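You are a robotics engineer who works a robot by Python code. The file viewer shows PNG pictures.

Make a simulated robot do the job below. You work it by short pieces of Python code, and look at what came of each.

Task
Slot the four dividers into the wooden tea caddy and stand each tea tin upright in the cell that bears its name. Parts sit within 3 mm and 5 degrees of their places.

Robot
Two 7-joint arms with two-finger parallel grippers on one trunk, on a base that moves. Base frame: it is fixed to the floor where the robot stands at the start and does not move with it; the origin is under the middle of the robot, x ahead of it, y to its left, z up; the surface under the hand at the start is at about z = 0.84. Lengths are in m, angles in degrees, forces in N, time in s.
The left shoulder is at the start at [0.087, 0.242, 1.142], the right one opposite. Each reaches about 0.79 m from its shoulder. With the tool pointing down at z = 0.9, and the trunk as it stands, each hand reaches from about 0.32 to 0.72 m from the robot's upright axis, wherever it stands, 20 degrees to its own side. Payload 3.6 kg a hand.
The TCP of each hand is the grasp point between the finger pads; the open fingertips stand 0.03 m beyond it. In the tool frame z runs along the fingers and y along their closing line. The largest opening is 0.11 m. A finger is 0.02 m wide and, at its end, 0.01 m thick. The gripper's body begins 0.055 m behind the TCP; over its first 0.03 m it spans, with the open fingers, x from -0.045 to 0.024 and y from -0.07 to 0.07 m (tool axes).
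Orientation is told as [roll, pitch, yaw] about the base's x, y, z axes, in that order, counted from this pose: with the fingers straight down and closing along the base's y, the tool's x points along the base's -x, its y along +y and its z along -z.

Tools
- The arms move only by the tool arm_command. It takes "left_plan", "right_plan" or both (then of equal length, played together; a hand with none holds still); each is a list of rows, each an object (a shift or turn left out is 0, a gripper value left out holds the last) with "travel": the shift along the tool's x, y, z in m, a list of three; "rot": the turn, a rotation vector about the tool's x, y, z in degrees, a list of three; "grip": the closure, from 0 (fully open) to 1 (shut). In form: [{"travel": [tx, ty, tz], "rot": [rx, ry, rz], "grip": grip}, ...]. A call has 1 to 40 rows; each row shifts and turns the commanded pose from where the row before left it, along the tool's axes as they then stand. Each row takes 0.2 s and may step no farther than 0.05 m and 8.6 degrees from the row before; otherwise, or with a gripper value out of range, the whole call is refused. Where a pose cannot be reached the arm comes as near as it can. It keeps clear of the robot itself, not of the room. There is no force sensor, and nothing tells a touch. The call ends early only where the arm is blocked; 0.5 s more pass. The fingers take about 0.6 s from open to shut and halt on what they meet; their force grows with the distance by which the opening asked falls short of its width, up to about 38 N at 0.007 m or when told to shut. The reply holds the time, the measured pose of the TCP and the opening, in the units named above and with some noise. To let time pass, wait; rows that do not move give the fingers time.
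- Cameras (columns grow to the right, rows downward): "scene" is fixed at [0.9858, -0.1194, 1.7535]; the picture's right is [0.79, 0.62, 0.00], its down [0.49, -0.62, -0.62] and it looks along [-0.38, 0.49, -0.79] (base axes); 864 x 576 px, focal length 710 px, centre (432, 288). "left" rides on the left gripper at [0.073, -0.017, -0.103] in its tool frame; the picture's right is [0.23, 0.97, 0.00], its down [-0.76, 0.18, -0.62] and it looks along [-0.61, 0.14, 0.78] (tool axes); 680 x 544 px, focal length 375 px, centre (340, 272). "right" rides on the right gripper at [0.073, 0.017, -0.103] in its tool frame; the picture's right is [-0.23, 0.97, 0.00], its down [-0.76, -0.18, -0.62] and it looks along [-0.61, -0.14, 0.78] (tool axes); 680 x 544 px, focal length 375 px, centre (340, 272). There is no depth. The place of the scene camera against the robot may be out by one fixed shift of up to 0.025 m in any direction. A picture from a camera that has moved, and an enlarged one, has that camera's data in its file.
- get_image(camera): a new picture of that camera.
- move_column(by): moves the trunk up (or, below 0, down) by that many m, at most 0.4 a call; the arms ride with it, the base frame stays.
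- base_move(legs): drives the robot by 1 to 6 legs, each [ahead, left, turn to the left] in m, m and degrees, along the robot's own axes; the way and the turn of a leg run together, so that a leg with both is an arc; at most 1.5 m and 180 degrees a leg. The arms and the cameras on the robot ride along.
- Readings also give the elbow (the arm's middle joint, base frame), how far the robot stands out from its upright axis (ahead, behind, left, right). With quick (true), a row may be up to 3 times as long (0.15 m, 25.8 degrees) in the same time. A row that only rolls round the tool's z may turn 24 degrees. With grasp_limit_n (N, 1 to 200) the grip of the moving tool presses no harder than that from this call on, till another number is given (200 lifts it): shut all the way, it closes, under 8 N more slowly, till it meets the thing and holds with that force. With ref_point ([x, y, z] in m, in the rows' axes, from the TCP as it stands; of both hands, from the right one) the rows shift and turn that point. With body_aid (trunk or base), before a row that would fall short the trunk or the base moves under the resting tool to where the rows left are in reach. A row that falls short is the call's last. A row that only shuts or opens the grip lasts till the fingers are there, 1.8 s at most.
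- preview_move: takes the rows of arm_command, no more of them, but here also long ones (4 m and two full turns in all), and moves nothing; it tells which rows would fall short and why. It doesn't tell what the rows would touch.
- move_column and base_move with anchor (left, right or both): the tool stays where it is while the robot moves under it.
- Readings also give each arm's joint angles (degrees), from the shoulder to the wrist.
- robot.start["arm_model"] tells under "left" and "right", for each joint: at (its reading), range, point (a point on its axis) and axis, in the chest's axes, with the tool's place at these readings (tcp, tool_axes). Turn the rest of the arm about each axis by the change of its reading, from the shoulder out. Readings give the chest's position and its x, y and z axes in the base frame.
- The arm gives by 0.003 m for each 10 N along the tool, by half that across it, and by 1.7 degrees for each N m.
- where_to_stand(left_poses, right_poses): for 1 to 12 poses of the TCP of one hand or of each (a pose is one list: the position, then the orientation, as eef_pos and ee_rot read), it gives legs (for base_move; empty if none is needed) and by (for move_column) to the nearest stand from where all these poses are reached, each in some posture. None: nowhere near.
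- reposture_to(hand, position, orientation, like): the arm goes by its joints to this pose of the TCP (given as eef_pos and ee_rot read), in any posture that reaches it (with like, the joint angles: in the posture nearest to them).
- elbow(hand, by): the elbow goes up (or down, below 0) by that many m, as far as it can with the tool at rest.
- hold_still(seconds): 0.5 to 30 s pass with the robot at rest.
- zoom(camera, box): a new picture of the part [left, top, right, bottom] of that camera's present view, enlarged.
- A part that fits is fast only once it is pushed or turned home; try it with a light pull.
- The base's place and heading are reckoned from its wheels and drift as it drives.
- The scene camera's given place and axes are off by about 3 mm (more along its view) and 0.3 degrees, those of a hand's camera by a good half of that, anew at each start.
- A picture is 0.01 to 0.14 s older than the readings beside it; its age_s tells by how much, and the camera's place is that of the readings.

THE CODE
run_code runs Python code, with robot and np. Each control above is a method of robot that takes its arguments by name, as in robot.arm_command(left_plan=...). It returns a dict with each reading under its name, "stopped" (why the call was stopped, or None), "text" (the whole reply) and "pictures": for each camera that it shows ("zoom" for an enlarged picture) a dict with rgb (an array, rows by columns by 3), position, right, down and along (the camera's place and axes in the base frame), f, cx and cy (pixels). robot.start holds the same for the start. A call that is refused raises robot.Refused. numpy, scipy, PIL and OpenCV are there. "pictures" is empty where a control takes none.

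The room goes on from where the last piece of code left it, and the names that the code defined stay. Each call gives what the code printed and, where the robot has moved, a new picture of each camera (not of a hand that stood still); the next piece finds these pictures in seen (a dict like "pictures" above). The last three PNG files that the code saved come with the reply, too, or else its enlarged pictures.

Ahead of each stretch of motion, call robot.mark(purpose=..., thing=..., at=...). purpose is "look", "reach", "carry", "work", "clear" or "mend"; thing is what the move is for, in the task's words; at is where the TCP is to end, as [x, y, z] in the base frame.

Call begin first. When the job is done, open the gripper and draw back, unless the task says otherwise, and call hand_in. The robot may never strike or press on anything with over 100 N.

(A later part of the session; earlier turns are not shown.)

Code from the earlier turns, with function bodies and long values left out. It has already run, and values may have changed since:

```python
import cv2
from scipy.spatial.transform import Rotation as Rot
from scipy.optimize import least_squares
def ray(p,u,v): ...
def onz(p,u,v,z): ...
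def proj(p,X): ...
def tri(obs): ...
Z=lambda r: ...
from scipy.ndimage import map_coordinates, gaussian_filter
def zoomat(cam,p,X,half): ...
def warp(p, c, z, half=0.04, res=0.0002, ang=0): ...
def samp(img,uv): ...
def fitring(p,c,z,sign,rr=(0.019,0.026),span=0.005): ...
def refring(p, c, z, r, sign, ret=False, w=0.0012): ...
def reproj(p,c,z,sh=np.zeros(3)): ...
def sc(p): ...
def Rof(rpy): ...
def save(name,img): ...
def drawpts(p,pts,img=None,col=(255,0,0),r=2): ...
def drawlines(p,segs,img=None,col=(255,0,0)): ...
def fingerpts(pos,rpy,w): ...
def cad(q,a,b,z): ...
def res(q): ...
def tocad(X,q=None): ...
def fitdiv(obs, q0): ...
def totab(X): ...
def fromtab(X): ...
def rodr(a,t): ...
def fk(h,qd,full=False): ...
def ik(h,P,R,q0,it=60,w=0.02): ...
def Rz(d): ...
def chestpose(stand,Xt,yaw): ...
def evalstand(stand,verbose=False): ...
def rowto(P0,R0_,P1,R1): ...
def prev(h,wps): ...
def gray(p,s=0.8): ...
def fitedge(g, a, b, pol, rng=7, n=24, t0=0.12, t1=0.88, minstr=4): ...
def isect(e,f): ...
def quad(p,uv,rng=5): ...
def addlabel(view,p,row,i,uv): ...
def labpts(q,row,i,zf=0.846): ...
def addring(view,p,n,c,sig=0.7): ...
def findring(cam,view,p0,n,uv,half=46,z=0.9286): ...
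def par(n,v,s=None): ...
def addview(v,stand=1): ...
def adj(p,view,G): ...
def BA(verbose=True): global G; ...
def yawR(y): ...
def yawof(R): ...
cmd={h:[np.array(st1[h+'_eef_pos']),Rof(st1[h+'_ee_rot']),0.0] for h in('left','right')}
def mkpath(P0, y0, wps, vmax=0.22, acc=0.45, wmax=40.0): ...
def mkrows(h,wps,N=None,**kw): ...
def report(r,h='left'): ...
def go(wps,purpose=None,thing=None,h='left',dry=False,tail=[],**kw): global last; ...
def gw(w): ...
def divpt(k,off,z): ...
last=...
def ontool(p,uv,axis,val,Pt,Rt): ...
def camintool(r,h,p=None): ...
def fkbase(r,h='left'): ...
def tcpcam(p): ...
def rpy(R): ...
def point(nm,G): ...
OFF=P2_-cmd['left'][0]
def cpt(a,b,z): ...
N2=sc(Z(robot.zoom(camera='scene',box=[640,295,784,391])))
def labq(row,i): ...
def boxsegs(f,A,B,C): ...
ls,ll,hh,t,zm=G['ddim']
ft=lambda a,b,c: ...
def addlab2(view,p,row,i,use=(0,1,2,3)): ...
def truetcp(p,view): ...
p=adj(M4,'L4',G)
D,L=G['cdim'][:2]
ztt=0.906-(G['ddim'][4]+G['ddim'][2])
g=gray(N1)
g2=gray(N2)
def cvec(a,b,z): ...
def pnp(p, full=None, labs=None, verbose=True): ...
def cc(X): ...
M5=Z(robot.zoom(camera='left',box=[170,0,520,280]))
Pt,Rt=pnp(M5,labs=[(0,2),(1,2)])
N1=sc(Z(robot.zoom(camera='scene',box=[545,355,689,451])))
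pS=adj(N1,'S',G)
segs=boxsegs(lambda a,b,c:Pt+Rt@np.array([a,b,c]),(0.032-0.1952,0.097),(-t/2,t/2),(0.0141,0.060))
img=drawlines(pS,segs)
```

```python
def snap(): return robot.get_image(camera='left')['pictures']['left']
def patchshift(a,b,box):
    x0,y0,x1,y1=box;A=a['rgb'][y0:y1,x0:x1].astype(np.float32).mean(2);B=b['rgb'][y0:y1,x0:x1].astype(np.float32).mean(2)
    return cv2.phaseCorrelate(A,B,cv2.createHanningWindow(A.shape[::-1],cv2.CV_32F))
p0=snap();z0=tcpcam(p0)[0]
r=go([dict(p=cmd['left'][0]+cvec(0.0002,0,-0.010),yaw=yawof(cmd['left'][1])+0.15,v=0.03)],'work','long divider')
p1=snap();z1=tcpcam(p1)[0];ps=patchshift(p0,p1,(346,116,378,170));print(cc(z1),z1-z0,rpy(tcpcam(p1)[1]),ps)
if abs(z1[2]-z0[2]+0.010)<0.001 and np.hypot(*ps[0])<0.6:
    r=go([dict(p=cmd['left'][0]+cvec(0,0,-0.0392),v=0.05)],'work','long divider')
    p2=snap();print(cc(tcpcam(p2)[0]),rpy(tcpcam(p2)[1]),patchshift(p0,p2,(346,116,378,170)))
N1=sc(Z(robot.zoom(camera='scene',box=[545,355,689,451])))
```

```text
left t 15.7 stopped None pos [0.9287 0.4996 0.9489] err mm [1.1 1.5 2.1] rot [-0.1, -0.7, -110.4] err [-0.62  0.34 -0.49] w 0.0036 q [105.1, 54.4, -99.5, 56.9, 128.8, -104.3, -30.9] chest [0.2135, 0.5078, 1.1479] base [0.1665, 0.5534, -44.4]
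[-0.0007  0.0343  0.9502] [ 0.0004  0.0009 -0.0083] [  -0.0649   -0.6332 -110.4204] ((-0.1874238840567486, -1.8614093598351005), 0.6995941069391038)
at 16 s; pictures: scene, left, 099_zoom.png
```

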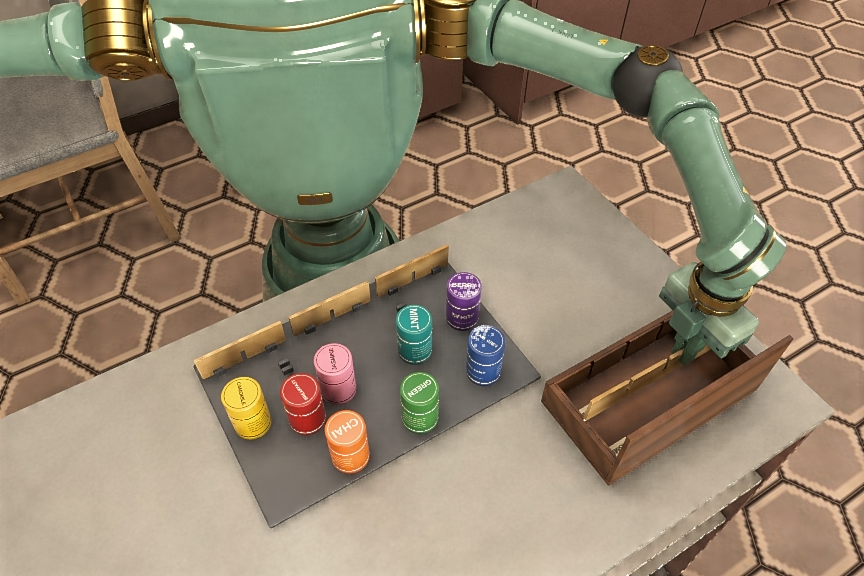

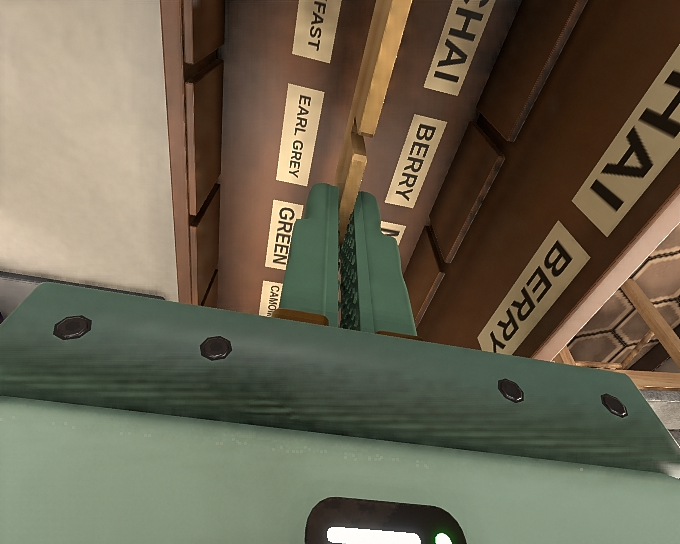

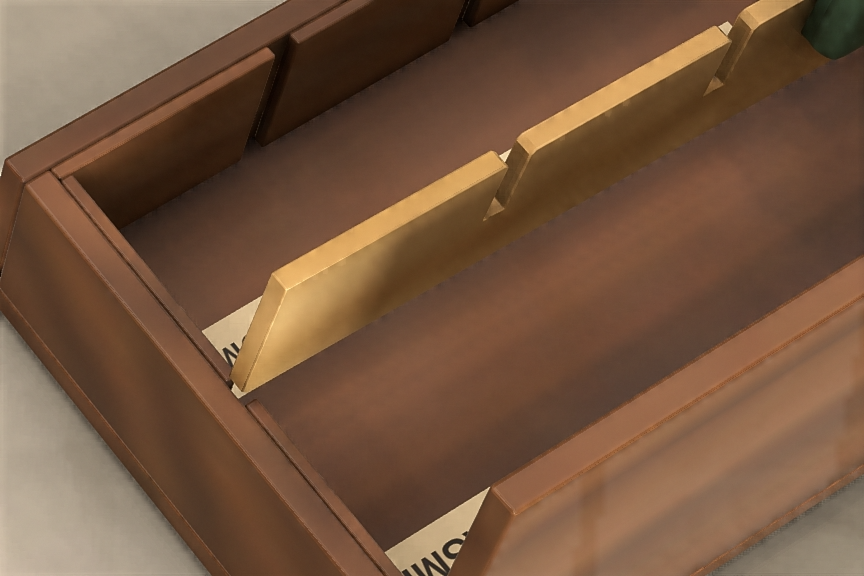

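```python
M5=Z(robot.zoom(camera='left',box=[170,0,520,280]))
Pt,Rt=pnp(M5,labs=[(0,2),(1,2)]);print(cc(Pt),rpy(Rt))
M6=Z(robot.zoom(camera='left',box=[260,0,480,176]))
pS=adj(N1,'S',G);pH=adj(M6,'Lx',G)
save('a.png',cv2.resize(N1['rgb'][250:450,170:370],None,fx=4,fy=4,interpolation=cv2.INTER_CUBIC))
save('b.png',M6['rgb'])
print('ends if rigid',[cc(Pt+Rt@np.array([x,0,0.06])) for x in(0.032+0.065,0.032-0.1952)])
```

```text
pnp 8 pts; corr [ 0.0005 -0.0003  0.0009  0.0085  0.0279 -0.0073] rms 0.4546680144846174
[-0.0001  0.0341  0.9493] [  -0.0503   -0.621  -110.3972]
ends if rigid [array([0.0003, 0.1304, 0.8882]), array([-0.0009, -0.1297,  0.8911])]
at 16 s; pictures: a.png, b.png
```

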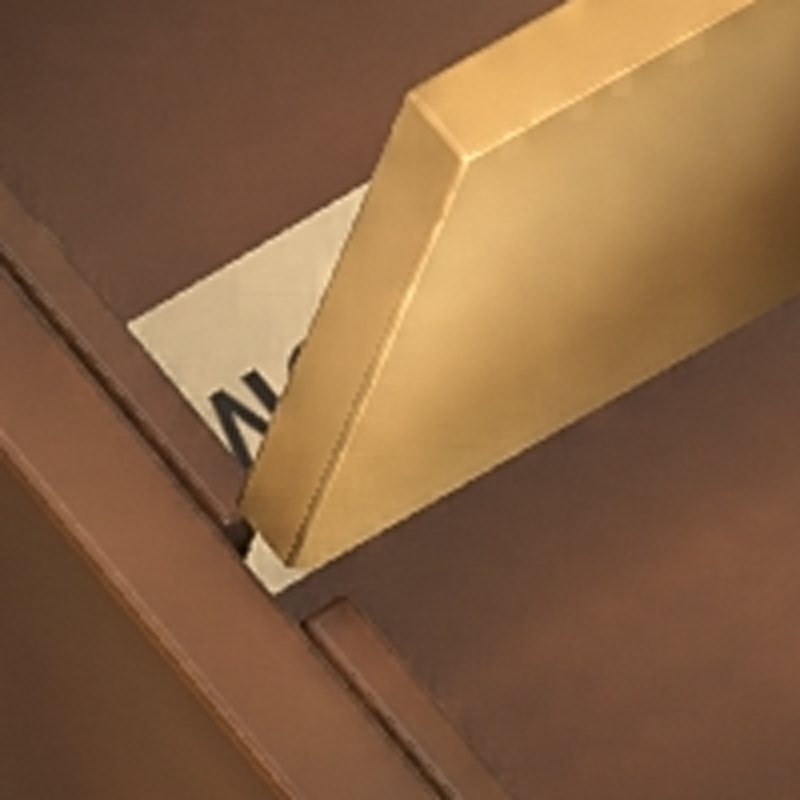

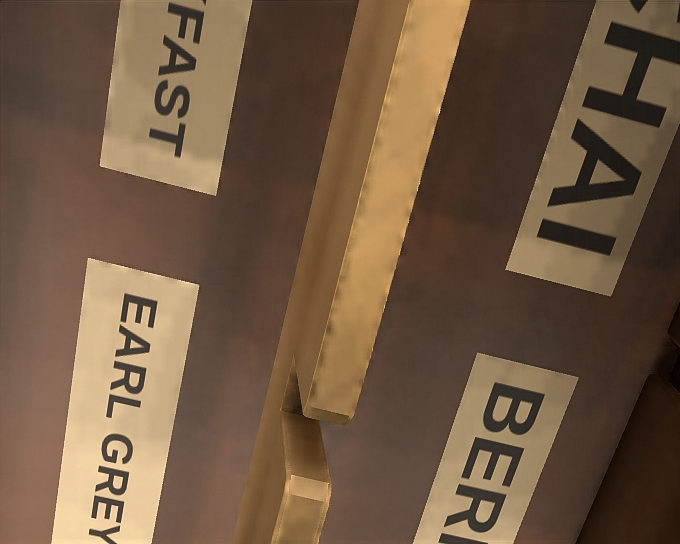

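```python
for uv in[(230,377.5),(243.3,391.8)]:print('bottom',cc(onz(pS,*uv,0.8962)))
for uv in[(170+410/4,250+90/4),(170+467/4,250+160/4)]:print('top',cc(onz(pS,*uv,0.8953+0.0458)))
def nudge(dP,drot=(0,0,0),n=3,purpose=None,thing=None,tail=[],ease=True,grip=None):
    global last
    P,R,g=cmd['left'];rows=[];Pp,Rp=P,R
    s=np.linspace(0,1,n+1)[1:];s=(0.5*s+0.5*(3*s**2-2*s**3)) if ease else s
    for f in s:
        P1=P+np.array(dP)*f;R1=Rot.from_rotvec(np.array(drot,float)*f,degrees=True).as_matrix()@R
        rows.append(rowto(Pp,Rp,P1,R1));Pp,Rp=P1,R1
        if grip is not None:rows[-1]['grip']=grip;g=grip
    for t_ in tail:g=t_.get('grip',g)
    if purpose:robot.mark(purpose=purpose,thing=thing,at=[float(x) for x in Pp])
    r=robot.arm_command(left_plan=rows+tail);cmd['left']=[Pp,Rp,g];last=r;report(r)
    if r['stopped']:print(r['text'])
    return r
r=nudge(cvec(0.0008,0,0.0048),(0,0,0.15),3,'mend','long divider')
M5=Z(robot.zoom(camera='left',box=[170,0,520,280]))
Pt,Rt=pnp(M5,labs=[(0,2),(1,2)]);print(cc(Pt),rpy(Rt))
print('ends if rigid',[cc(Pt+Rt@np.array([x,0,0.06])) for x in(0.032+0.065,0.032-0.1952)])
N1=sc(Z(robot.zoom(camera='scene',box=[545,355,689,451])))
save('a.png',cv2.resize(N1['rgb'][250:450,170:370],None,fx=4,fy=4,interpolation=cv2.INTER_CUBIC))
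```

```text
bottom [-0.0035 -0.1301  0.8962]
bottom [ 0.0007 -0.1298  0.8962]
top [-0.0035 -0.1285  0.9411]
top [ 0.0013 -0.1286  0.9411]
left t 16.6 stopped None pos [0.9281 0.4976 0.9531] err mm [-0.3 -0.2  1.5] rot [0.2, -0.1, -109.9] err [-0.16 -0.15 -0.14] w 0.0036 q [105.7, 54.3, -99.7, 57.2, 128.6, -104.9, -29.7] chest [0.2137, 0.5076, 1.1478] base [0.1665, 0.5534, -44.4]
pnp 8 pts; corr [ 0.0011 -0.0002  0.0001  0.013   0.0707  0.0131] rms 0.4508873989869298
[0.0006 0.0335 0.9529] [   0.1529   -0.0124 -109.8697]
ends if rigid [array([0.0003, 0.1305, 0.8929]), array([ 0.0015, -0.1297,  0.8929])]
at 17 s; pictures: scene, left, a.png
```

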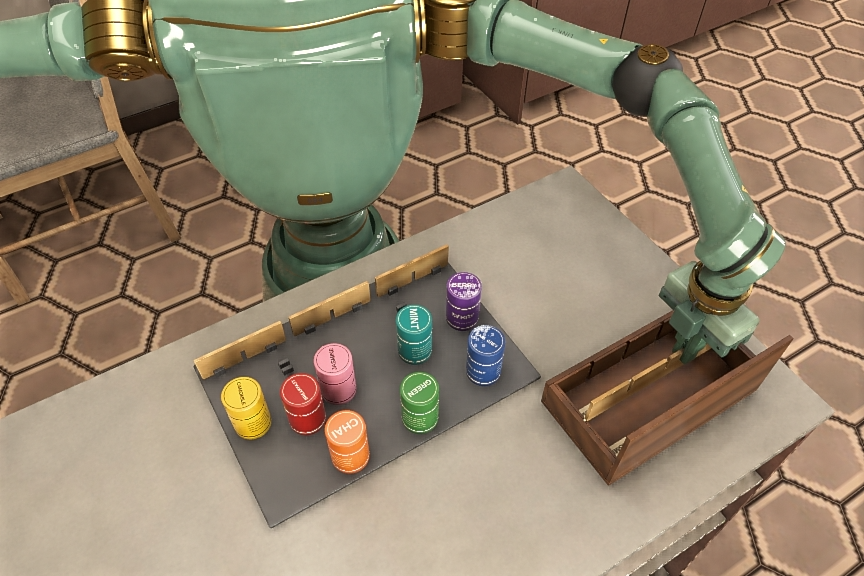

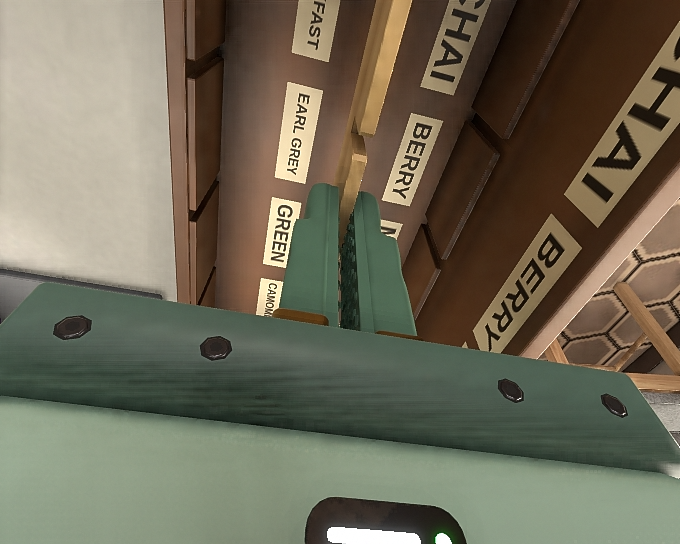

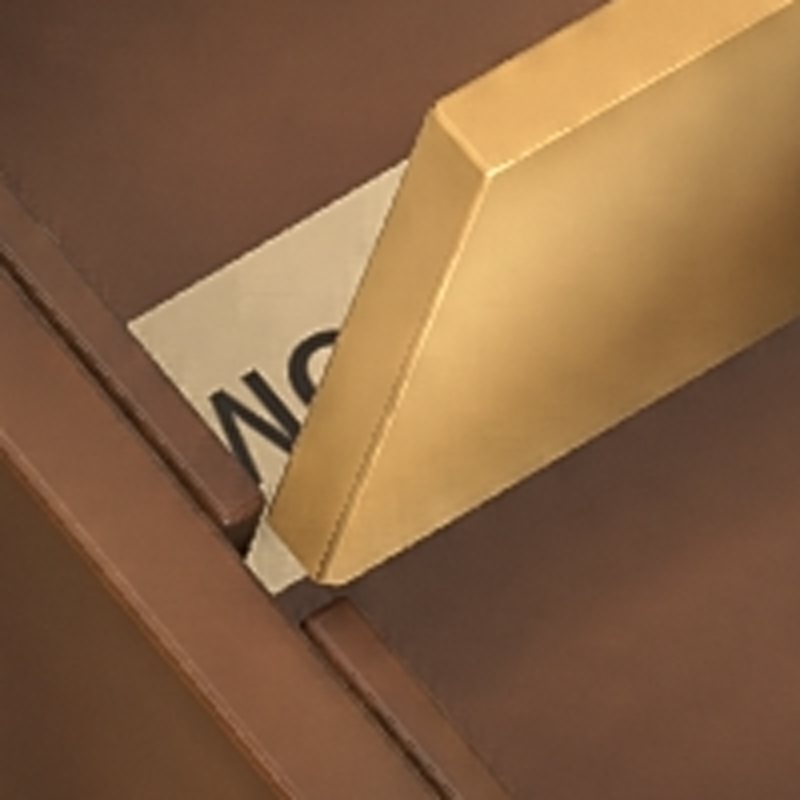

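```python
pS=adj(N1,'S',G)
B=lambda x,y:(170+x/4,250+y/4)
for z in(0.8975,0.8985):
    for uv in[B(268,528),B(318,583)]:print('bottom',cc(onz(pS,*uv,z)))
    for uv in[B(435,103),B(487,177)]:print('top',cc(onz(pS,*uv,z+0.0449)))
for uv in[B(263,500),B(226,526),B(345,598),B(305,622)]:print('lip',cc(onz(pS,*uv,0.8953)))
```

```text
bottom [-0.0014 -0.1301  0.8975]
bottom [ 0.0026 -0.1299  0.8975]
top [-0.0018 -0.1286  0.9424]
top [ 0.0031 -0.1291  0.9424]
bottom [-0.0011 -0.1306  0.8985]
bottom [ 0.0029 -0.1304  0.8985]
top [-0.0014 -0.1291  0.9434]
top [ 0.0034 -0.1296  0.9434]
lip [-0.0036 -0.1282  0.8953]
lip [-0.0034 -0.1309  0.8953]
lip [ 0.0034 -0.1281  0.8953]
lip [ 0.0034 -0.1309  0.8953]
at 17 s; pictures: none, as the robot has not moved
```

```python
p0=snap();z0=tcpcam(p0)[0]
r=nudge(cvec(-0.0002,0,-0.008),(0,0,0),3,'work','long divider')
p1=snap();z1=tcpcam(p1)[0];ps=patchshift(p0,p1,(346,116,378,170));print(cc(z1),z1-z0,rpy(tcpcam(p1)[1]),ps)
N1=sc(Z(robot.zoom(camera='scene',box=[545,355,689,451])))
save('a.png',cv2.resize(N1['rgb'][250:450,170:370],None,fx=4,fy=4,interpolation=cv2.INTER_CUBIC))
```

```text
left t 17.7 stopped None pos [0.9278 0.4994 0.9482] err mm [-0.4  1.5  4.6] rot [0.2, -0.7, -109.7] err [-0.73  0.05  0.06] w 0.0036 q [104.7, 54.8, -99.3, 57.6, 128.1, -103.5, -30.4] chest [0.2136, 0.5078, 1.1479] base [0.1666, 0.5534, -44.4]
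[-0.0015  0.0345  0.9459] [-0.0003  0.0016 -0.0072] [   0.2001   -0.6428 -109.7191] ((-0.3668400088071877, -0.790511774729314), 0.8234231276092706)
at 18 s; pictures: scene, left, a.png
```

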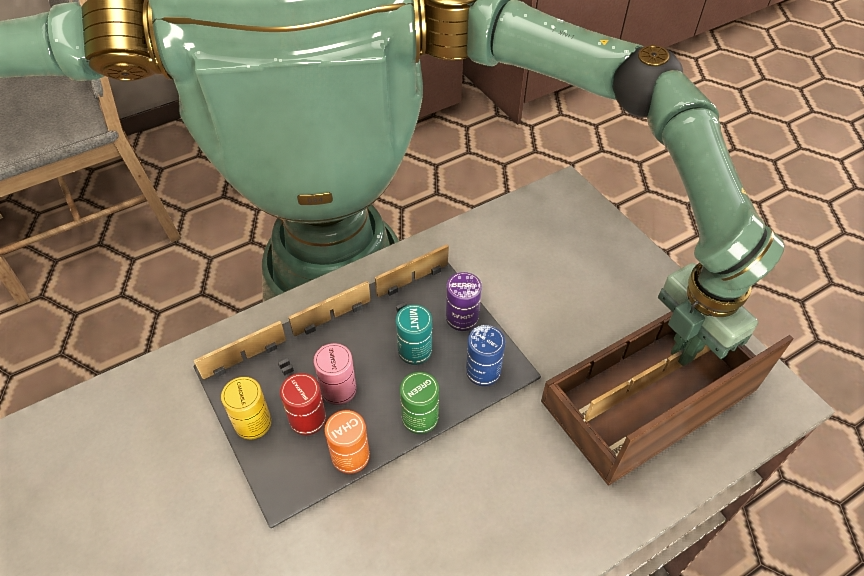

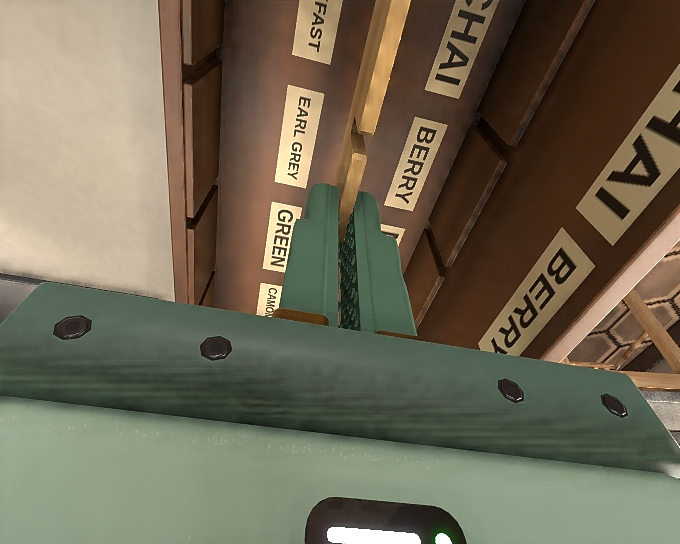

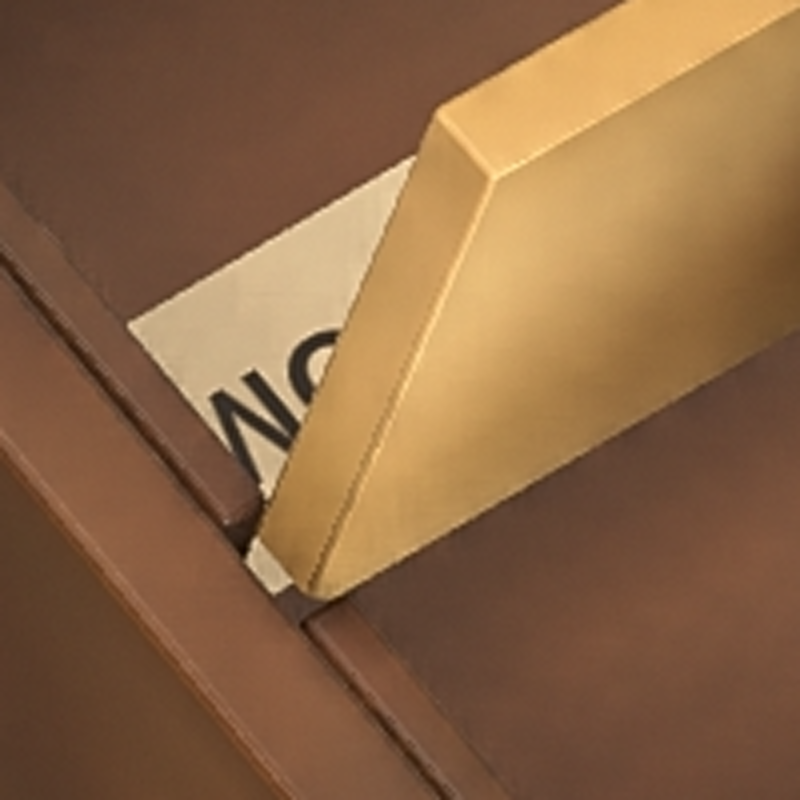

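```python
pS=adj(N1,'S',G)
for uv in[B(260,537),B(310,595)]:print('bottom',cc(onz(pS,*uv,0.8962)))
for uv in[B(440,105),B(494,180)]:print('top',cc(onz(pS,*uv,0.9411)))
r=nudge(cvec(-0.0004,0,0.0005),(0,0,-0.45),4,'mend','long divider',ease=False)
p1=snap();z1=tcpcam(p1)[0];print(cc(z1),rpy(tcpcam(p1)[1]))
N1=sc(Z(robot.zoom(camera='scene',box=[545,355,689,451])))
save('a.png',cv2.resize(N1['rgb'][250:450,170:370],None,fx=4,fy=4,interpolation=cv2.INTER_CUBIC))
```

```text
bottom [-0.0017 -0.1302  0.8962]
bottom [ 0.0025 -0.1301  0.8962]
top [-0.002  -0.1278  0.9411]
top [ 0.003  -0.1282  0.9411]
left t 18.7 stopped None pos [0.9272 0.4982 0.945 ] err mm [-0.6  0.2  0.9] rot [-0.2, 0.1, -110.3] err [ 0.16  0.15 -0.09] w 0.0036 q [104.6, 54.4, -99.4, 57.3, 127.9, -104.0, -30.5] chest [0.2138, 0.5076, 1.1477] base [0.1665, 0.5534, -44.4]
[0.0004 0.034  0.9438] [   0.0051    0.1368 -110.4255]
at 19 s; pictures: scene, a.png
```

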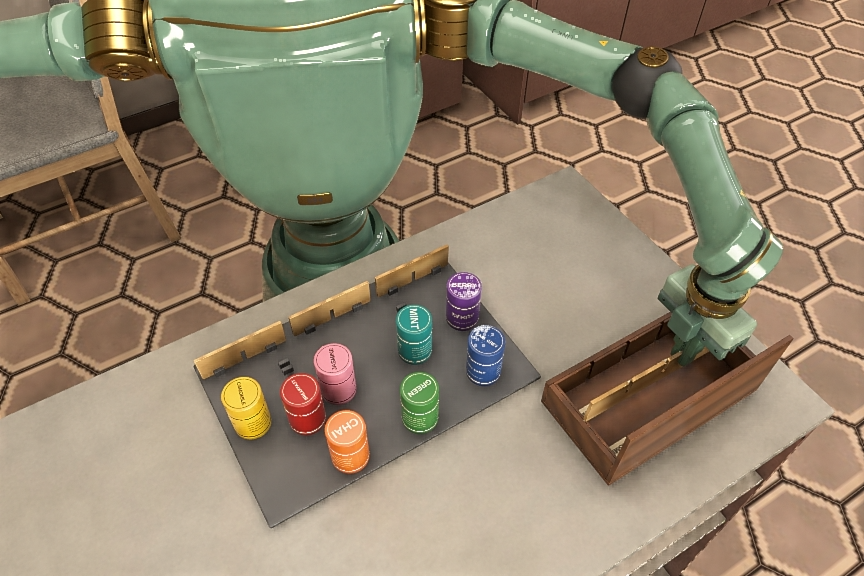

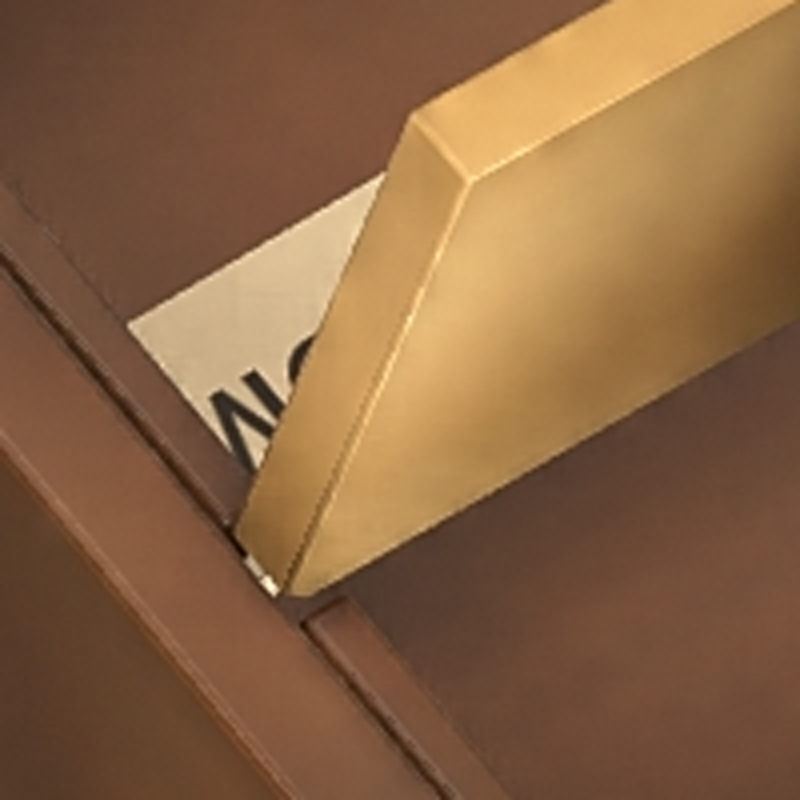

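```python
p0=snap();z0=tcpcam(p0)[0]
P,R,g=cmd['left'];rows=[];Pp,Rp=P,R
av=cvec(1,0,0)
for dz,f in[(0.003,.2),(0.009,.6),(0.016,1),(0.023,1),(0.029,1),(0.033,1),(0.0345,1)]:
    P1=P+cvec(0.0001*f,-0.0014*f,-dz);R1=Rot.from_rotvec((av*1.9+np.array([0,0,0.12]))*f,degrees=True).as_matrix()@R
    rows.append(rowto(Pp,Rp,P1,R1));Pp,Rp=P1,R1
robot.mark(purpose='work',thing='long divider',at=[float(x) for x in Pp])
last=robot.arm_command(left_plan=rows);cmd['left']=[Pp,Rp,g];report(last)
p1=snap();z1=tcpcam(p1)[0];ps=patchshift(p0,p1,(346,116,378,170));print(cc(z1),z1-z0,rpy(tcpcam(p1)[1]),ps)
N1=sc(Z(robot.zoom(camera='scene',box=[545,355,689,451])))
```

```text
left t 20.3 stopped None pos [0.9267 0.4982 0.912 ] err mm [-0.7  1.6  2.4] rot [0.1, 1.6, -110.3] err [-0.32  0.01 -0.21] w 0.0036 q [100.7, 53.5, -99.4, 57.0, 124.3, -99.6, -31.8] chest [0.2137, 0.5076, 1.1478] base [0.1665, 0.5534, -44.4]
[-0.0005  0.0327  0.9111] [-0.0013 -0.0009 -0.0327] [   0.1074    1.646  -110.4053] ((0.20960520077550626, -0.04180067050845793), 0.7609147192151459)
at 20 s; pictures: scene, left, 119_zoom.png
```

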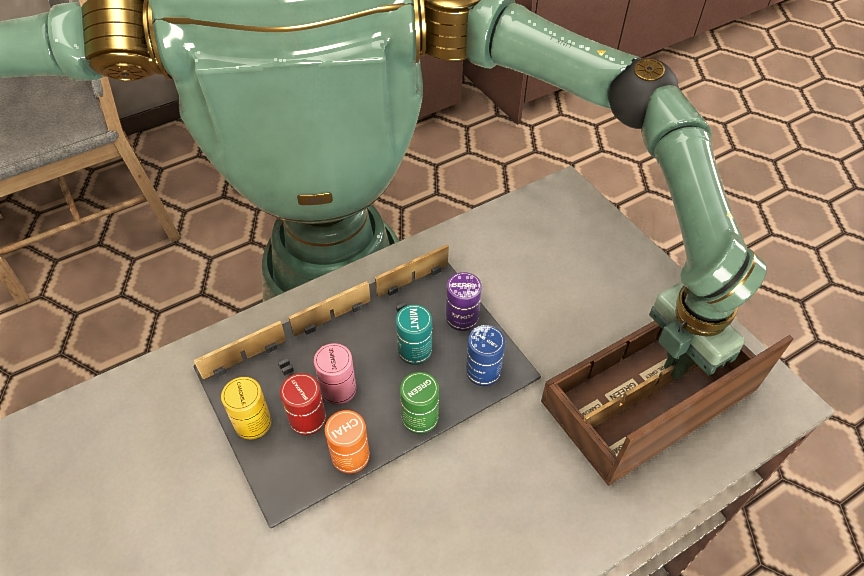

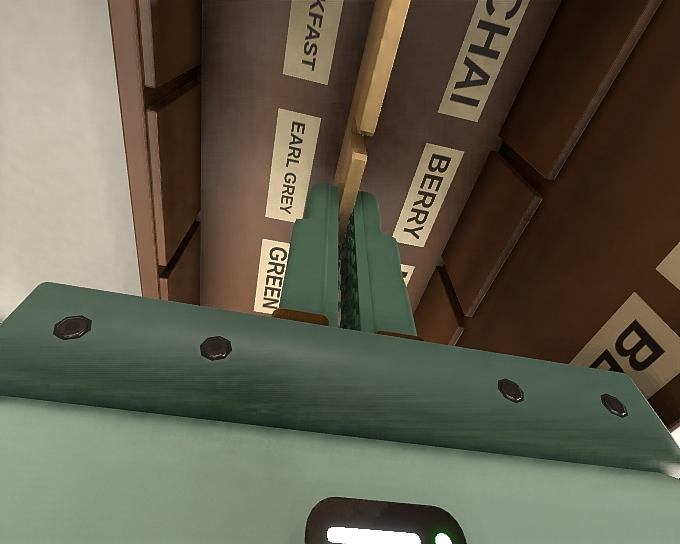

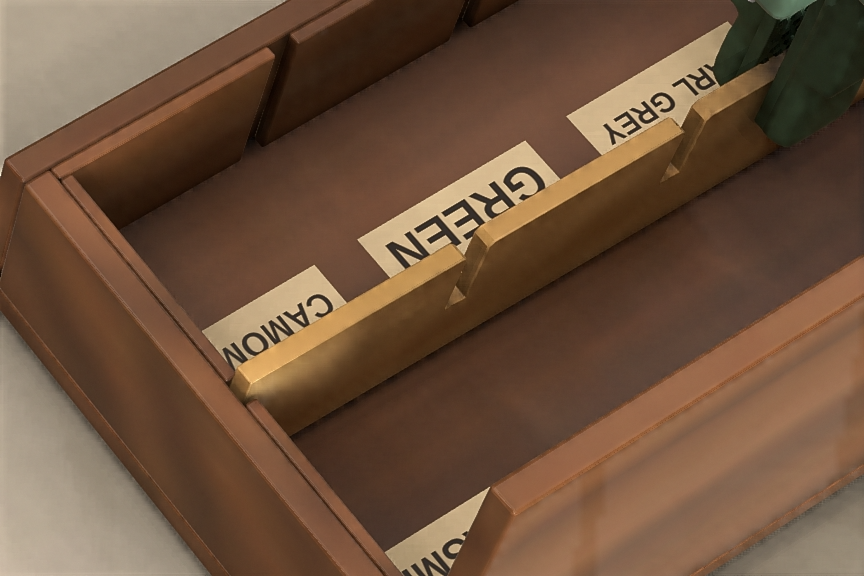

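```python
pS=adj(N1,'S',G)
def ona(p,uv,a=None,b=None):
    o,d=ray(p,*uv);o=cc(o);d=Rz(-G['cad'][2])@d
    k,val=(0,a) if a is not None else(1,b);return o+d*(val-o[k])/d[k]
g=gray(N1)
for a0,b0,pol in[((250,360),(440,249),0),((495,216),(660,121),0)]:
    e=fitedge(g,a0,b0,pol,rng=5);print('front top edge',[ona(pS,e[k],a=-0.0028) for k in(0,1)],e[2])
e=fitedge(g,(300,432),(760,164),0,rng=8,minstr=1);print('back bottom edge',[ona(pS,e[k],a=0.002) for k in(0,1)],e[2])
print([ona(pS,uv,b=-0.1302) for uv in[(236,369),(251,388)]])
M5=Z(robot.zoom(camera='left',box=[170,0,520,280]))
Pt,Rt=pnp(M5,labs=[(0,2),(1,2)]);print(cc(Pt),rpy(Rt))
save('a.png',cv2.resize(N1['rgb'][280:480,170:370],None,fx=4,fy=4,interpolation=cv2.INTER_CUBIC))
N2=sc(Z(robot.zoom(camera='scene',box=[640,295,784,391])));save('b.png',N2['rgb'])
```

```text
front top edge [array([-0.0028, -0.1266,  0.9024]), array([-0.0028, -0.0719,  0.9002])] 0.25695891254697534
front top edge [array([-0.0028, -0.0556,  0.8996]), array([-0.0028, -0.0063,  0.8984])] 0.24106398120308586
back bottom edge [array([ 0.002 , -0.1055,  0.8556]), array([0.002 , 0.0363, 0.8509])] 0.05812691784064827
[array([-0.0027, -0.1302,  0.9015]), array([ 0.0025, -0.1302,  0.9012])]
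pnp 8 pts; corr [ 0.0002 -0.      0.      0.0012  0.0314 -0.0659] rms 0.3026658325479091
[-0.0003  0.0328  0.911 ] [   0.093     1.6432 -110.3342]
at 20 s; pictures: a.png, b.png
```

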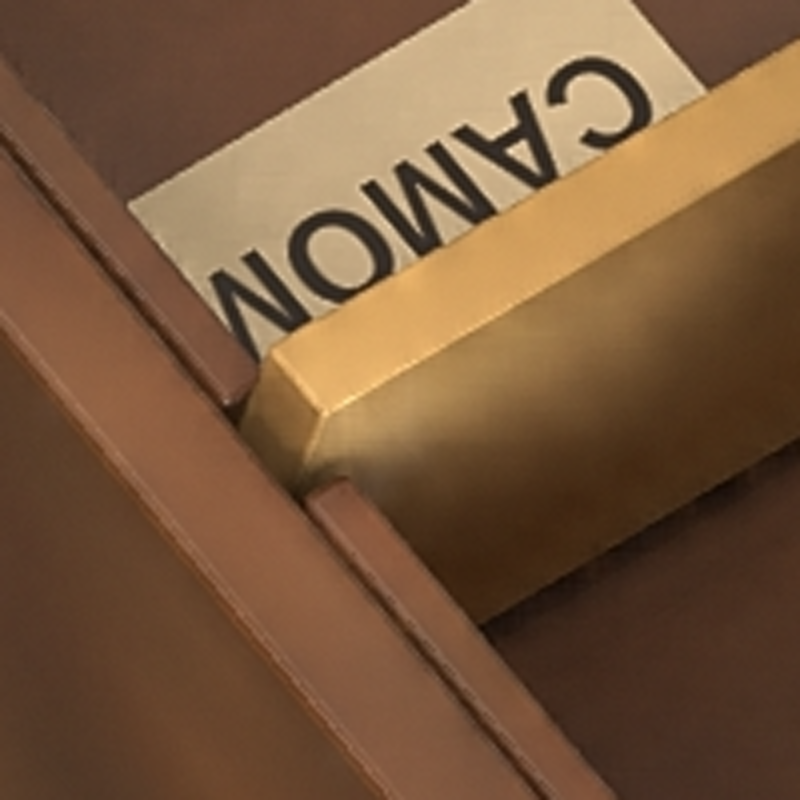

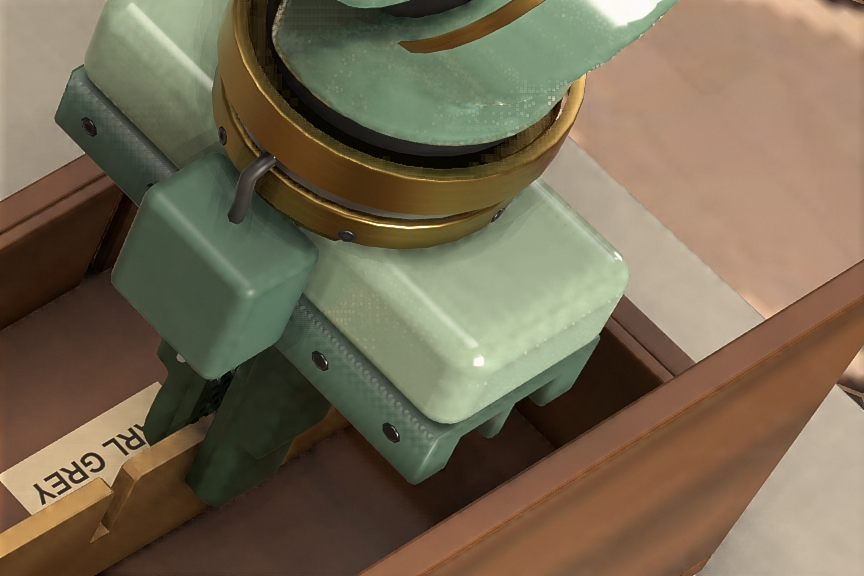

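```python
r=nudge(cvec(0,-0.001,-0.0034),av*1.8,4,'work','long divider')
N1=sc(Z(robot.zoom(camera='scene',box=[545,355,689,451])));pS=adj(N1,'S',G)
p1=snap();print(cc(tcpcam(p1)[0]),rpy(tcpcam(p1)[1]))
g=gray(N1)
for a0,b0,pol in[((250,372),(440,259),0),((495,225),(660,127),0)]:
    e=fitedge(g,a0,b0,pol,rng=7);print('front top edge',[ona(pS,e[k],a=-0.0028) for k in(0,1)],e[2])
```

```text
left t 21.3 stopped None pos [0.9268 0.4968 0.9097] err mm [-0.3  1.1  3.5] rot [0.0, 2.9, -110.2] err [-0.75  0.28 -0.11] w 0.0036 q [100.6, 52.7, -99.9, 56.6, 123.6, -100.0, -31.0] chest [0.2135, 0.5077, 1.1479] base [0.1665, 0.5534, -44.4]
[-0.002   0.0322  0.9091] [  -0.0755    3.1164 -110.1796]
front top edge [array([-0.0028, -0.1252,  0.8957]), array([-0.0028, -0.0706,  0.8948])] 0.14802078097785876
front top edge [array([-0.0028, -0.0545,  0.895 ]), array([-0.0028, -0.0049,  0.8944])] 0.21734278901171958
at 21 s; pictures: scene, 124_zoom.png
```

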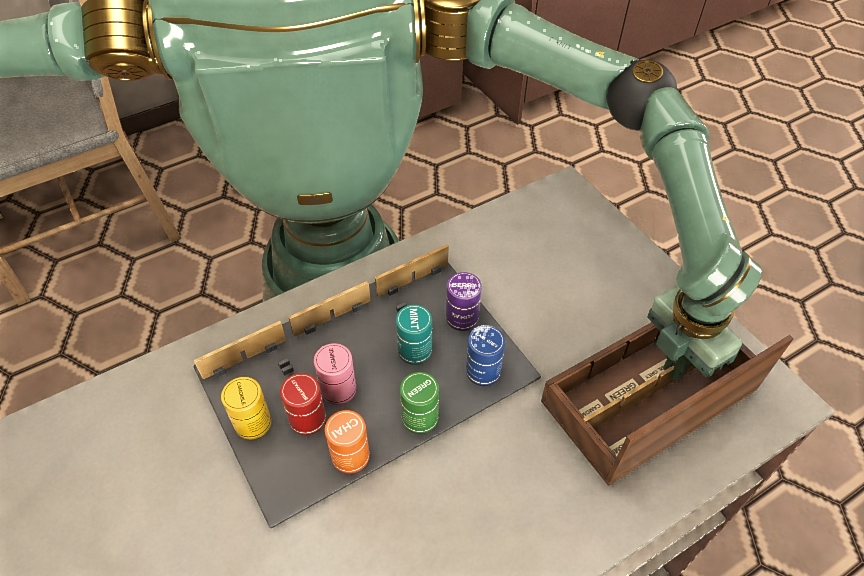

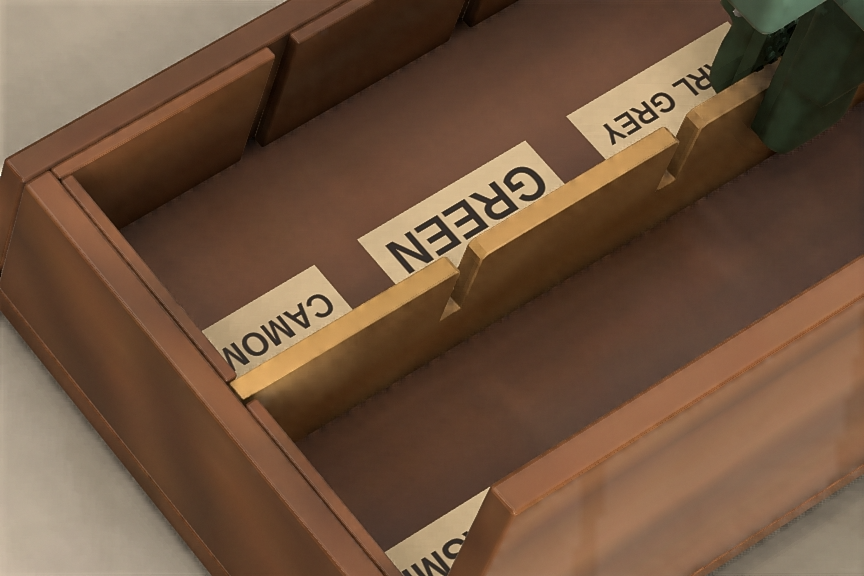

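```python
def mkrows(h,wps,N=None,**kw):
    P,R,g=cmd[h];y0=yawof(R);tilt=Rot.from_matrix(R@yawR(y0).T).as_rotvec()
    wps=[dict(w) for w in wps]
    for w in wps:
        if 'yaw' in w:y0=y0+360*round((w['yaw']-y0)/360);break
    pts,T=mkpath(P,y0,wps,**kw)
    n=max(1,int(np.ceil(T[-1]/0.2)));n=n if N is None else max(n,N)
    ts=np.linspace(0,T[-1],n+1)[1:];Q=np.stack([np.interp(ts,T,pts[:,k]) for k in range(5)],1)
    gs=[g]
    for w in wps:gs.append(w.get('g',gs[-1]))
    rows=[]
    for i,q in enumerate(Q):
        f=max(0,1-(i+1)/min(n,6))
        R1=Rot.from_rotvec(tilt*f).as_matrix()@yawR(q[3]);row=rowto(P,R,q[:3],R1);P,R=q[:3],R1
        if any('g' in w for w in wps):row['grip']=float(gs[min(max(int(np.ceil(q[4]-1e-6)),1),len(wps))])
        rows.append(row)
    return rows,[P,R,gs[-1]]
def grip(g,purpose=None,thing=None,lim=None):
    global last
    if purpose:robot.mark(purpose=purpose,thing=thing,at=[float(x) for x in cmd['left'][0]])
    last=robot.arm_command(left_plan=[dict(grip=float(g))],**({} if lim is None else {'grasp_limit_n':lim}));cmd['left'][2]=g;report(last)
def runrows(rows,end,purpose,thing,**kw):
    global last
    robot.mark(purpose=purpose,thing=thing,at=[float(x) for x in end[0]])
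    last=robot.arm_command(left_plan=rows,**kw);cmd['left']=end;report(last)
    if last['stopped']:print(last['text'])
def release_and_go(w,thing,up,wps,thing2,nclear=None,**kw):
    # open the fingers, rise to z=up, and flow on along wps
    P=cmd['left'][0];old=cmd['left'][2];cmd['left'][2]=gw(w)
    rows,end=mkrows('left',[dict(p=[P[0],P[1],up],r=0.025,yaw=yawof(cmd['left'][1]))]+wps,**kw)
    pv=robot.preview_move(left_plan=rows)['text']
    if 'every row is in reach' not in pv: cmd['left'][2]=old;print(pv);return False
    grip(gw(w),'clear',thing)
    runrows(rows,end,'reach',thing2);return True
X=divpt('s3',0.02,0.945)
ok=release_and_go(0.02,'long divider',0.985,[dict(p=[X[0],X[1],0.985],yaw=G['ds3'][2]-90,r=0.035),dict(p=X-OFF,v=0.12)],'short divider')
```

```text
left t 21.8 stopped None pos [0.9265 0.497  0.9074] err mm [-0.6  1.3  1.2] rot [-0.3, 3.7, -110.2] err [ 0.1   0.28 -0.09] w 0.02 q [100.5, 52.4, -100.1, 56.5, 123.4, -100.3, -30.6] chest [0.2137, 0.5076, 1.1478] base [0.1665, 0.5534, -44.4]
left t 25.2 stopped None pos [0.5277 0.4373 0.9452] err mm [-1.6  2.7  1.2] rot [0.1, -0.1, -110.1] err [-0.13 -0.06  0.13] w 0.02 q [115.4, 47.4, -107.5, 139.6, 119.5, -93.6, 53.0] chest [0.2136, 0.5077, 1.1478] base [0.1665, 0.5534, -44.4]
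at 25 s; pictures: scene, left
```

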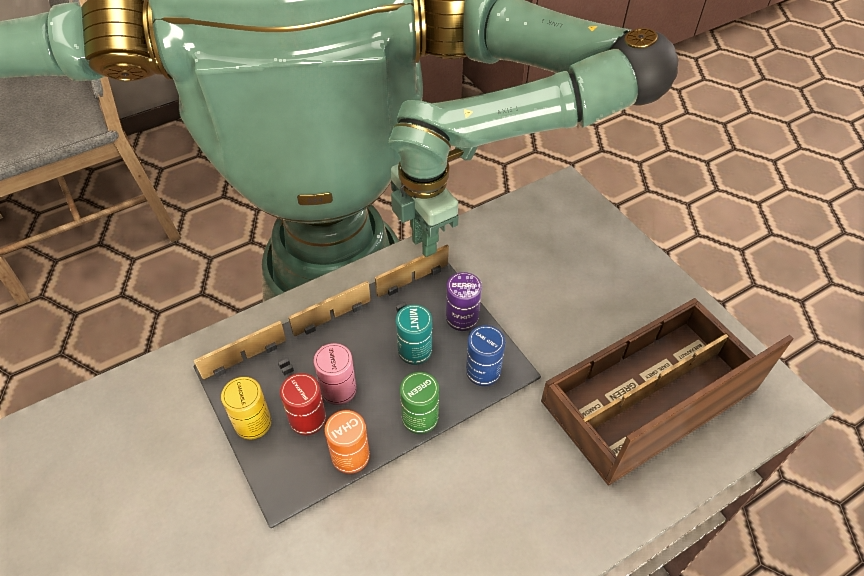

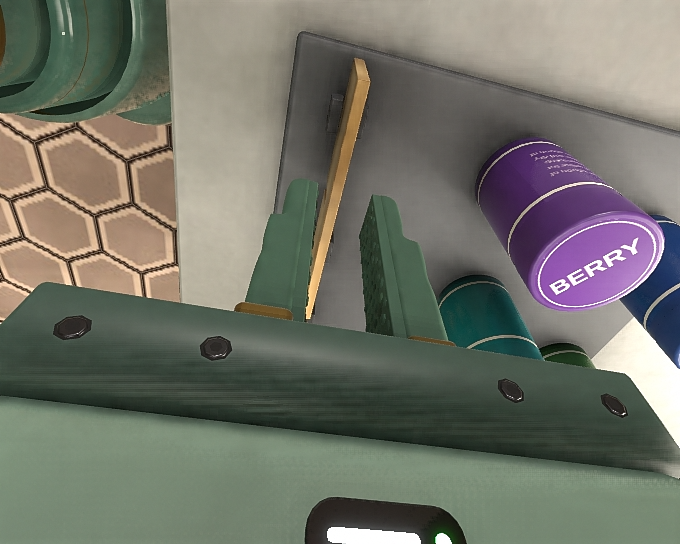

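```python
def toolcam(p):
    # picture p re-expressed in the tool frame (calibrated mount)
    P,R=tcpcam(p);q=adj(p,'Lf',G);q=dict(q)
    q['position']=R.T@(q['position']-P)
    for k in('right','down','along'):q[k]=R.T@q[k]
    return q
def blue(p,s=0.8):
    a=p['rgb'].astype(float);return gaussian_filter(a[...,0],s)
def measdiv(zt,y0=0.0,xe=0.045,show='a.png',xmin=0.012,rng=9):
    p=Z(robot.zoom(camera='left',box=[250,30,450,230]));q=toolcam(p);g=blue(p);t=G['ddim'][3]
    dy=[y0-t/2,y0+t/2];E=[]
    e=fitedge(g,proj(q,[xe-0.003,dy[1],zt]),proj(q,[xmin,dy[1],zt]),0,rng=rng,t0=0,t1=1)
    A=[onz(q,*e[k],zt) for k in(0,1)];E.append(e)
    e=fitedge(g,proj(q,A[0]-[0,t,0]),proj(q,A[1]-[0,t,0]),0,rng=3,t0=0,t1=1);Bq=[onz(q,*e[k],zt) for k in(0,1)];E.append(e)
    ym=A[0][1]-t/2
    e=fitedge(g,proj(q,[xe,ym-t/2,zt]),proj(q,[xe,ym+t/2,zt]),0,rng=rng+6,t0=.2,t1=.8,n=10);C=[onz(q,*e[k],zt) for k in(0,1)];E.append(e)
    img=p['rgb'].copy()
    for e in E:cv2.line(img,tuple(int(x*8-4) for x in e[0]),tuple(int(x*8-4) for x in e[1]),(255,0,0),1,cv2.LINE_AA,3)
    save(show,img)
    sl=(A[0][1]-A[1][1])/(A[0][0]-A[1][0]);sl2=(Bq[0][1]-Bq[1][1])/(Bq[0][0]-Bq[1][0])
    yc=0.5*(A[1][1]-sl*A[1][0]+Bq[1][1]-sl2*Bq[1][0]);xe=0.5*(C[0][0]+C[1][0])
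    print('y at x=0: %.2f mm, thickness %.2f, slope %.2f/%.2f deg, end x %.2f mm'%(yc*1e3,(A[0][1]-Bq[0][1]+A[1][1]-Bq[1][1])*500,np.degrees(sl),np.degrees(sl2),xe*1e3),[round(e[2],2) for e in E])
    return yc,np.degrees(sl),xe
P,R=tcpcam(seen['left']);ztopd=G['ddim'][4]+G['ddim'][2];print(P,rpy(R),tocad(P,G['ds3']),'off',P-cmd['left'][0])
y0=-(tocad(P,G['ds3'])[0]+0.0023)
yc,sl,xe=measdiv(P[2]-ztopd,y0=y0,xe=0.13-tocad(P,G['ds3'])[1],xmin=-0.02)
```

```text
[0.5294 0.4368 0.9459] [   0.0088    0.0633 -110.2031] [-0.0027  0.0869  0.9459] off [0.     0.0022 0.0019]
y at x=0: -0.28 mm, thickness 4.70, slope -0.14/-0.26 deg, end x 43.43 mm [np.float64(0.05), np.float64(0.15), np.float64(0.34)]
at 25 s; pictures: a.png
```

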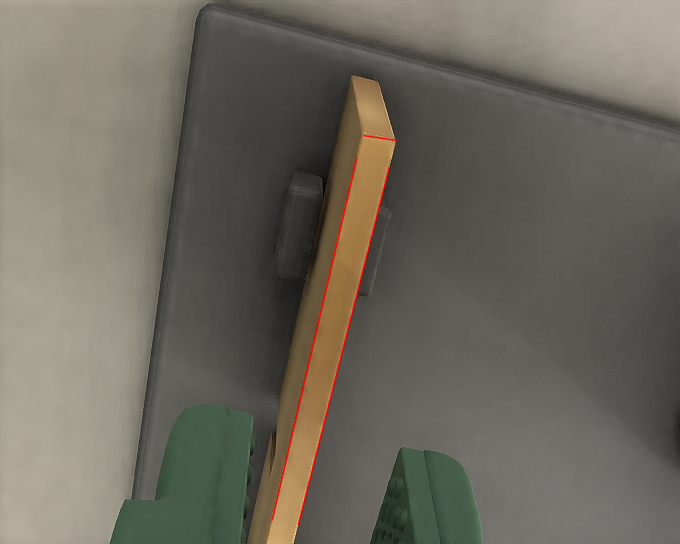

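```python
OFFC=np.array([0.0022,0.0002,0.0013])
def pickdiv(P,R,yc,dx,slot,xoff):
    tgt=cmd['left'][0]+R@np.array([dx,yc,0]);tgt[2]+=0.903-P[2]
    go([dict(p=tgt,v=0.08)],'reach','short divider',tail=[dict(grip=1.0)])
    pg=snap();print('grasp tcp',tcpcam(pg)[0])
    if not 0.002<last['left_gripper_width']<0.006:return pg
    Q=cmd['left'][0];X=cpt(-xoff-0.005,slot*G['cdim'][7],0.9605)-OFFC
    go([dict(p=Q+[0,0,0.025],v=0.08,r=0.005),dict(p=[Q[0],Q[1],1.008],r=0.025,yaw=yawof(cmd['left'][1])),dict(p=[X[0],X[1],1.008],yaw=G['cad'][2],r=0.03),dict(p=X,v=0.1)],'carry','short divider')
    return pg
pg=pickdiv(P,R,yc,0.0,1,0.0216)
```

```text
left t 26.9 stopped None pos [0.5277 0.4352 0.9036] err mm [-1.4  0.5  2.5] rot [0.0, -0.1, -110.1] err [-0.09  0.03  0.13] w 0.0041 q [108.3, 46.6, -110.2, 138.6, 109.4, -91.2, 53.4] chest [0.2136, 0.5076, 1.1478] base [0.1665, 0.5534, -44.4]
grasp tcp [0.5295 0.4357 0.9027]
left t 31.2 stopped None pos [0.912  0.5369 0.9606] err mm [-1.6  0.4  1.4] rot [-0.2, 0.0, -19.9] err [-0.19  0.07  0.23] w 0.0041 q [117.7, 61.6, -115.9, 68.0, 132.4, -99.8, 59.2] chest [0.215, 0.5067, 1.1463] base [0.1665, 0.5534, -44.4]
at 31 s; pictures: scene, left
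```

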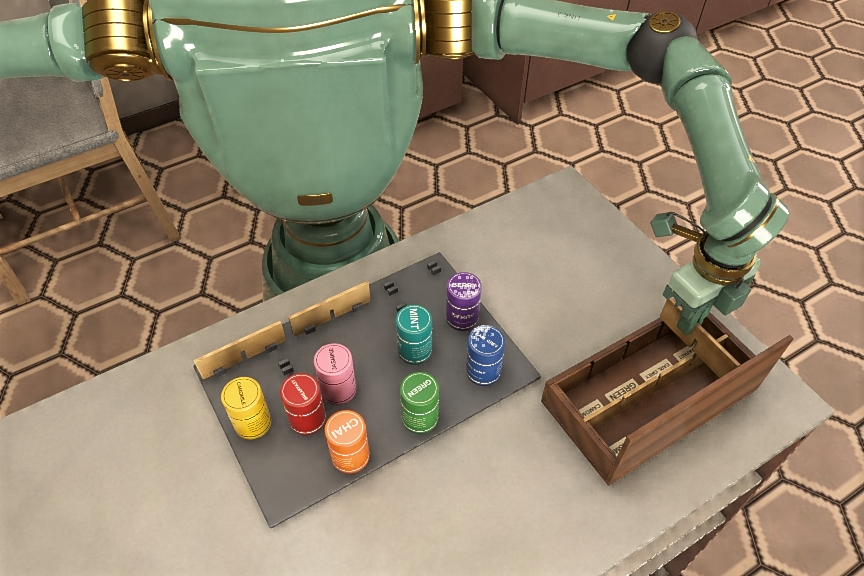

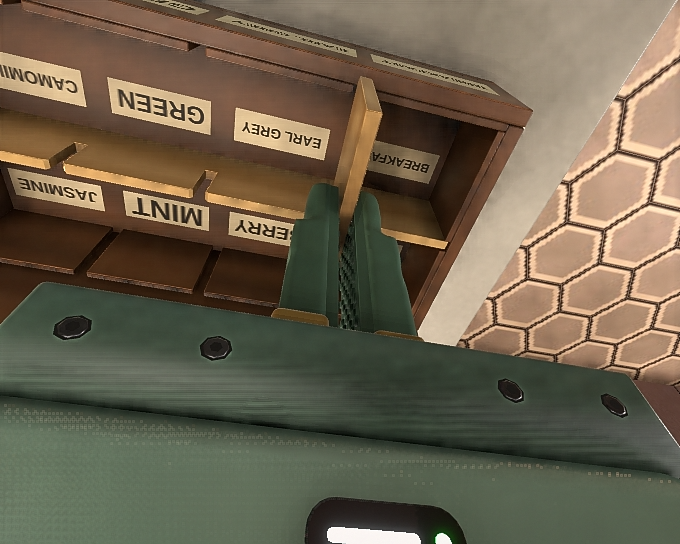

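```python
M7=Z(robot.zoom(camera='left',box=[95,30,445,310]))
Pt,Rt=pnp(M7,labs=[(0,1),(0,2)]);print(cc(Pt),rpy(Rt),'raw',cc(tcpcam(M7)[0]))
ztt=0.9027-ztopd
yc,sl,xe=measdiv(ztt,xe=0.0434,xmin=0.014,show='b.png')
q=adj(M7,'Lx',G)
lips=[point(('cad',a,str(i)+s,'H'),G) for a in('i','Di') for i in range(3) for s in'+-']
img=drawpts(q,lips,col=(0,255,255))
segs=boxsegs(lambda a,b,c:Pt+Rt@np.array([a,b,c]),(xe-0.1301,xe),(yc-t/2,yc+t/2),(ztt,ztt+0.0458))
save('a.png',cv2.resize(drawlines(q,segs,img),None,fx=1.6,fy=1.6,interpolation=cv2.INTER_CUBIC))
print('ends',[cc(Pt+Rt@np.array([x,yc,ztt+0.0458])) for x in(xe,xe-0.1301)])
N2=sc(Z(robot.zoom(camera='scene',box=[620,290,764,386])));pS=adj(N2,'S',G)
save('c.png',drawlines(pS,segs,drawpts(pS,lips,col=(0,255,255))))
```

```text
pnp 8 pts; corr [-0.0009  0.0002 -0.0004 -0.0047 -0.0722 -0.014 ] rms 0.4167929929929668
[-0.027   0.0651  0.9603] [ -0.1915   0.0486 -20.0439] raw [-0.0272  0.0661  0.9598]
y at x=0: -0.00 mm, thickness 4.79, slope 0.05/0.10 deg, end x 44.51 mm [np.float64(0.28), np.float64(0.22), np.float64(0.07)]
ends [array([-0.0716,  0.0649,  0.9037]), array([0.0585, 0.0651, 0.9036])]
at 31 s; pictures: b.png, a.png, c.png
```

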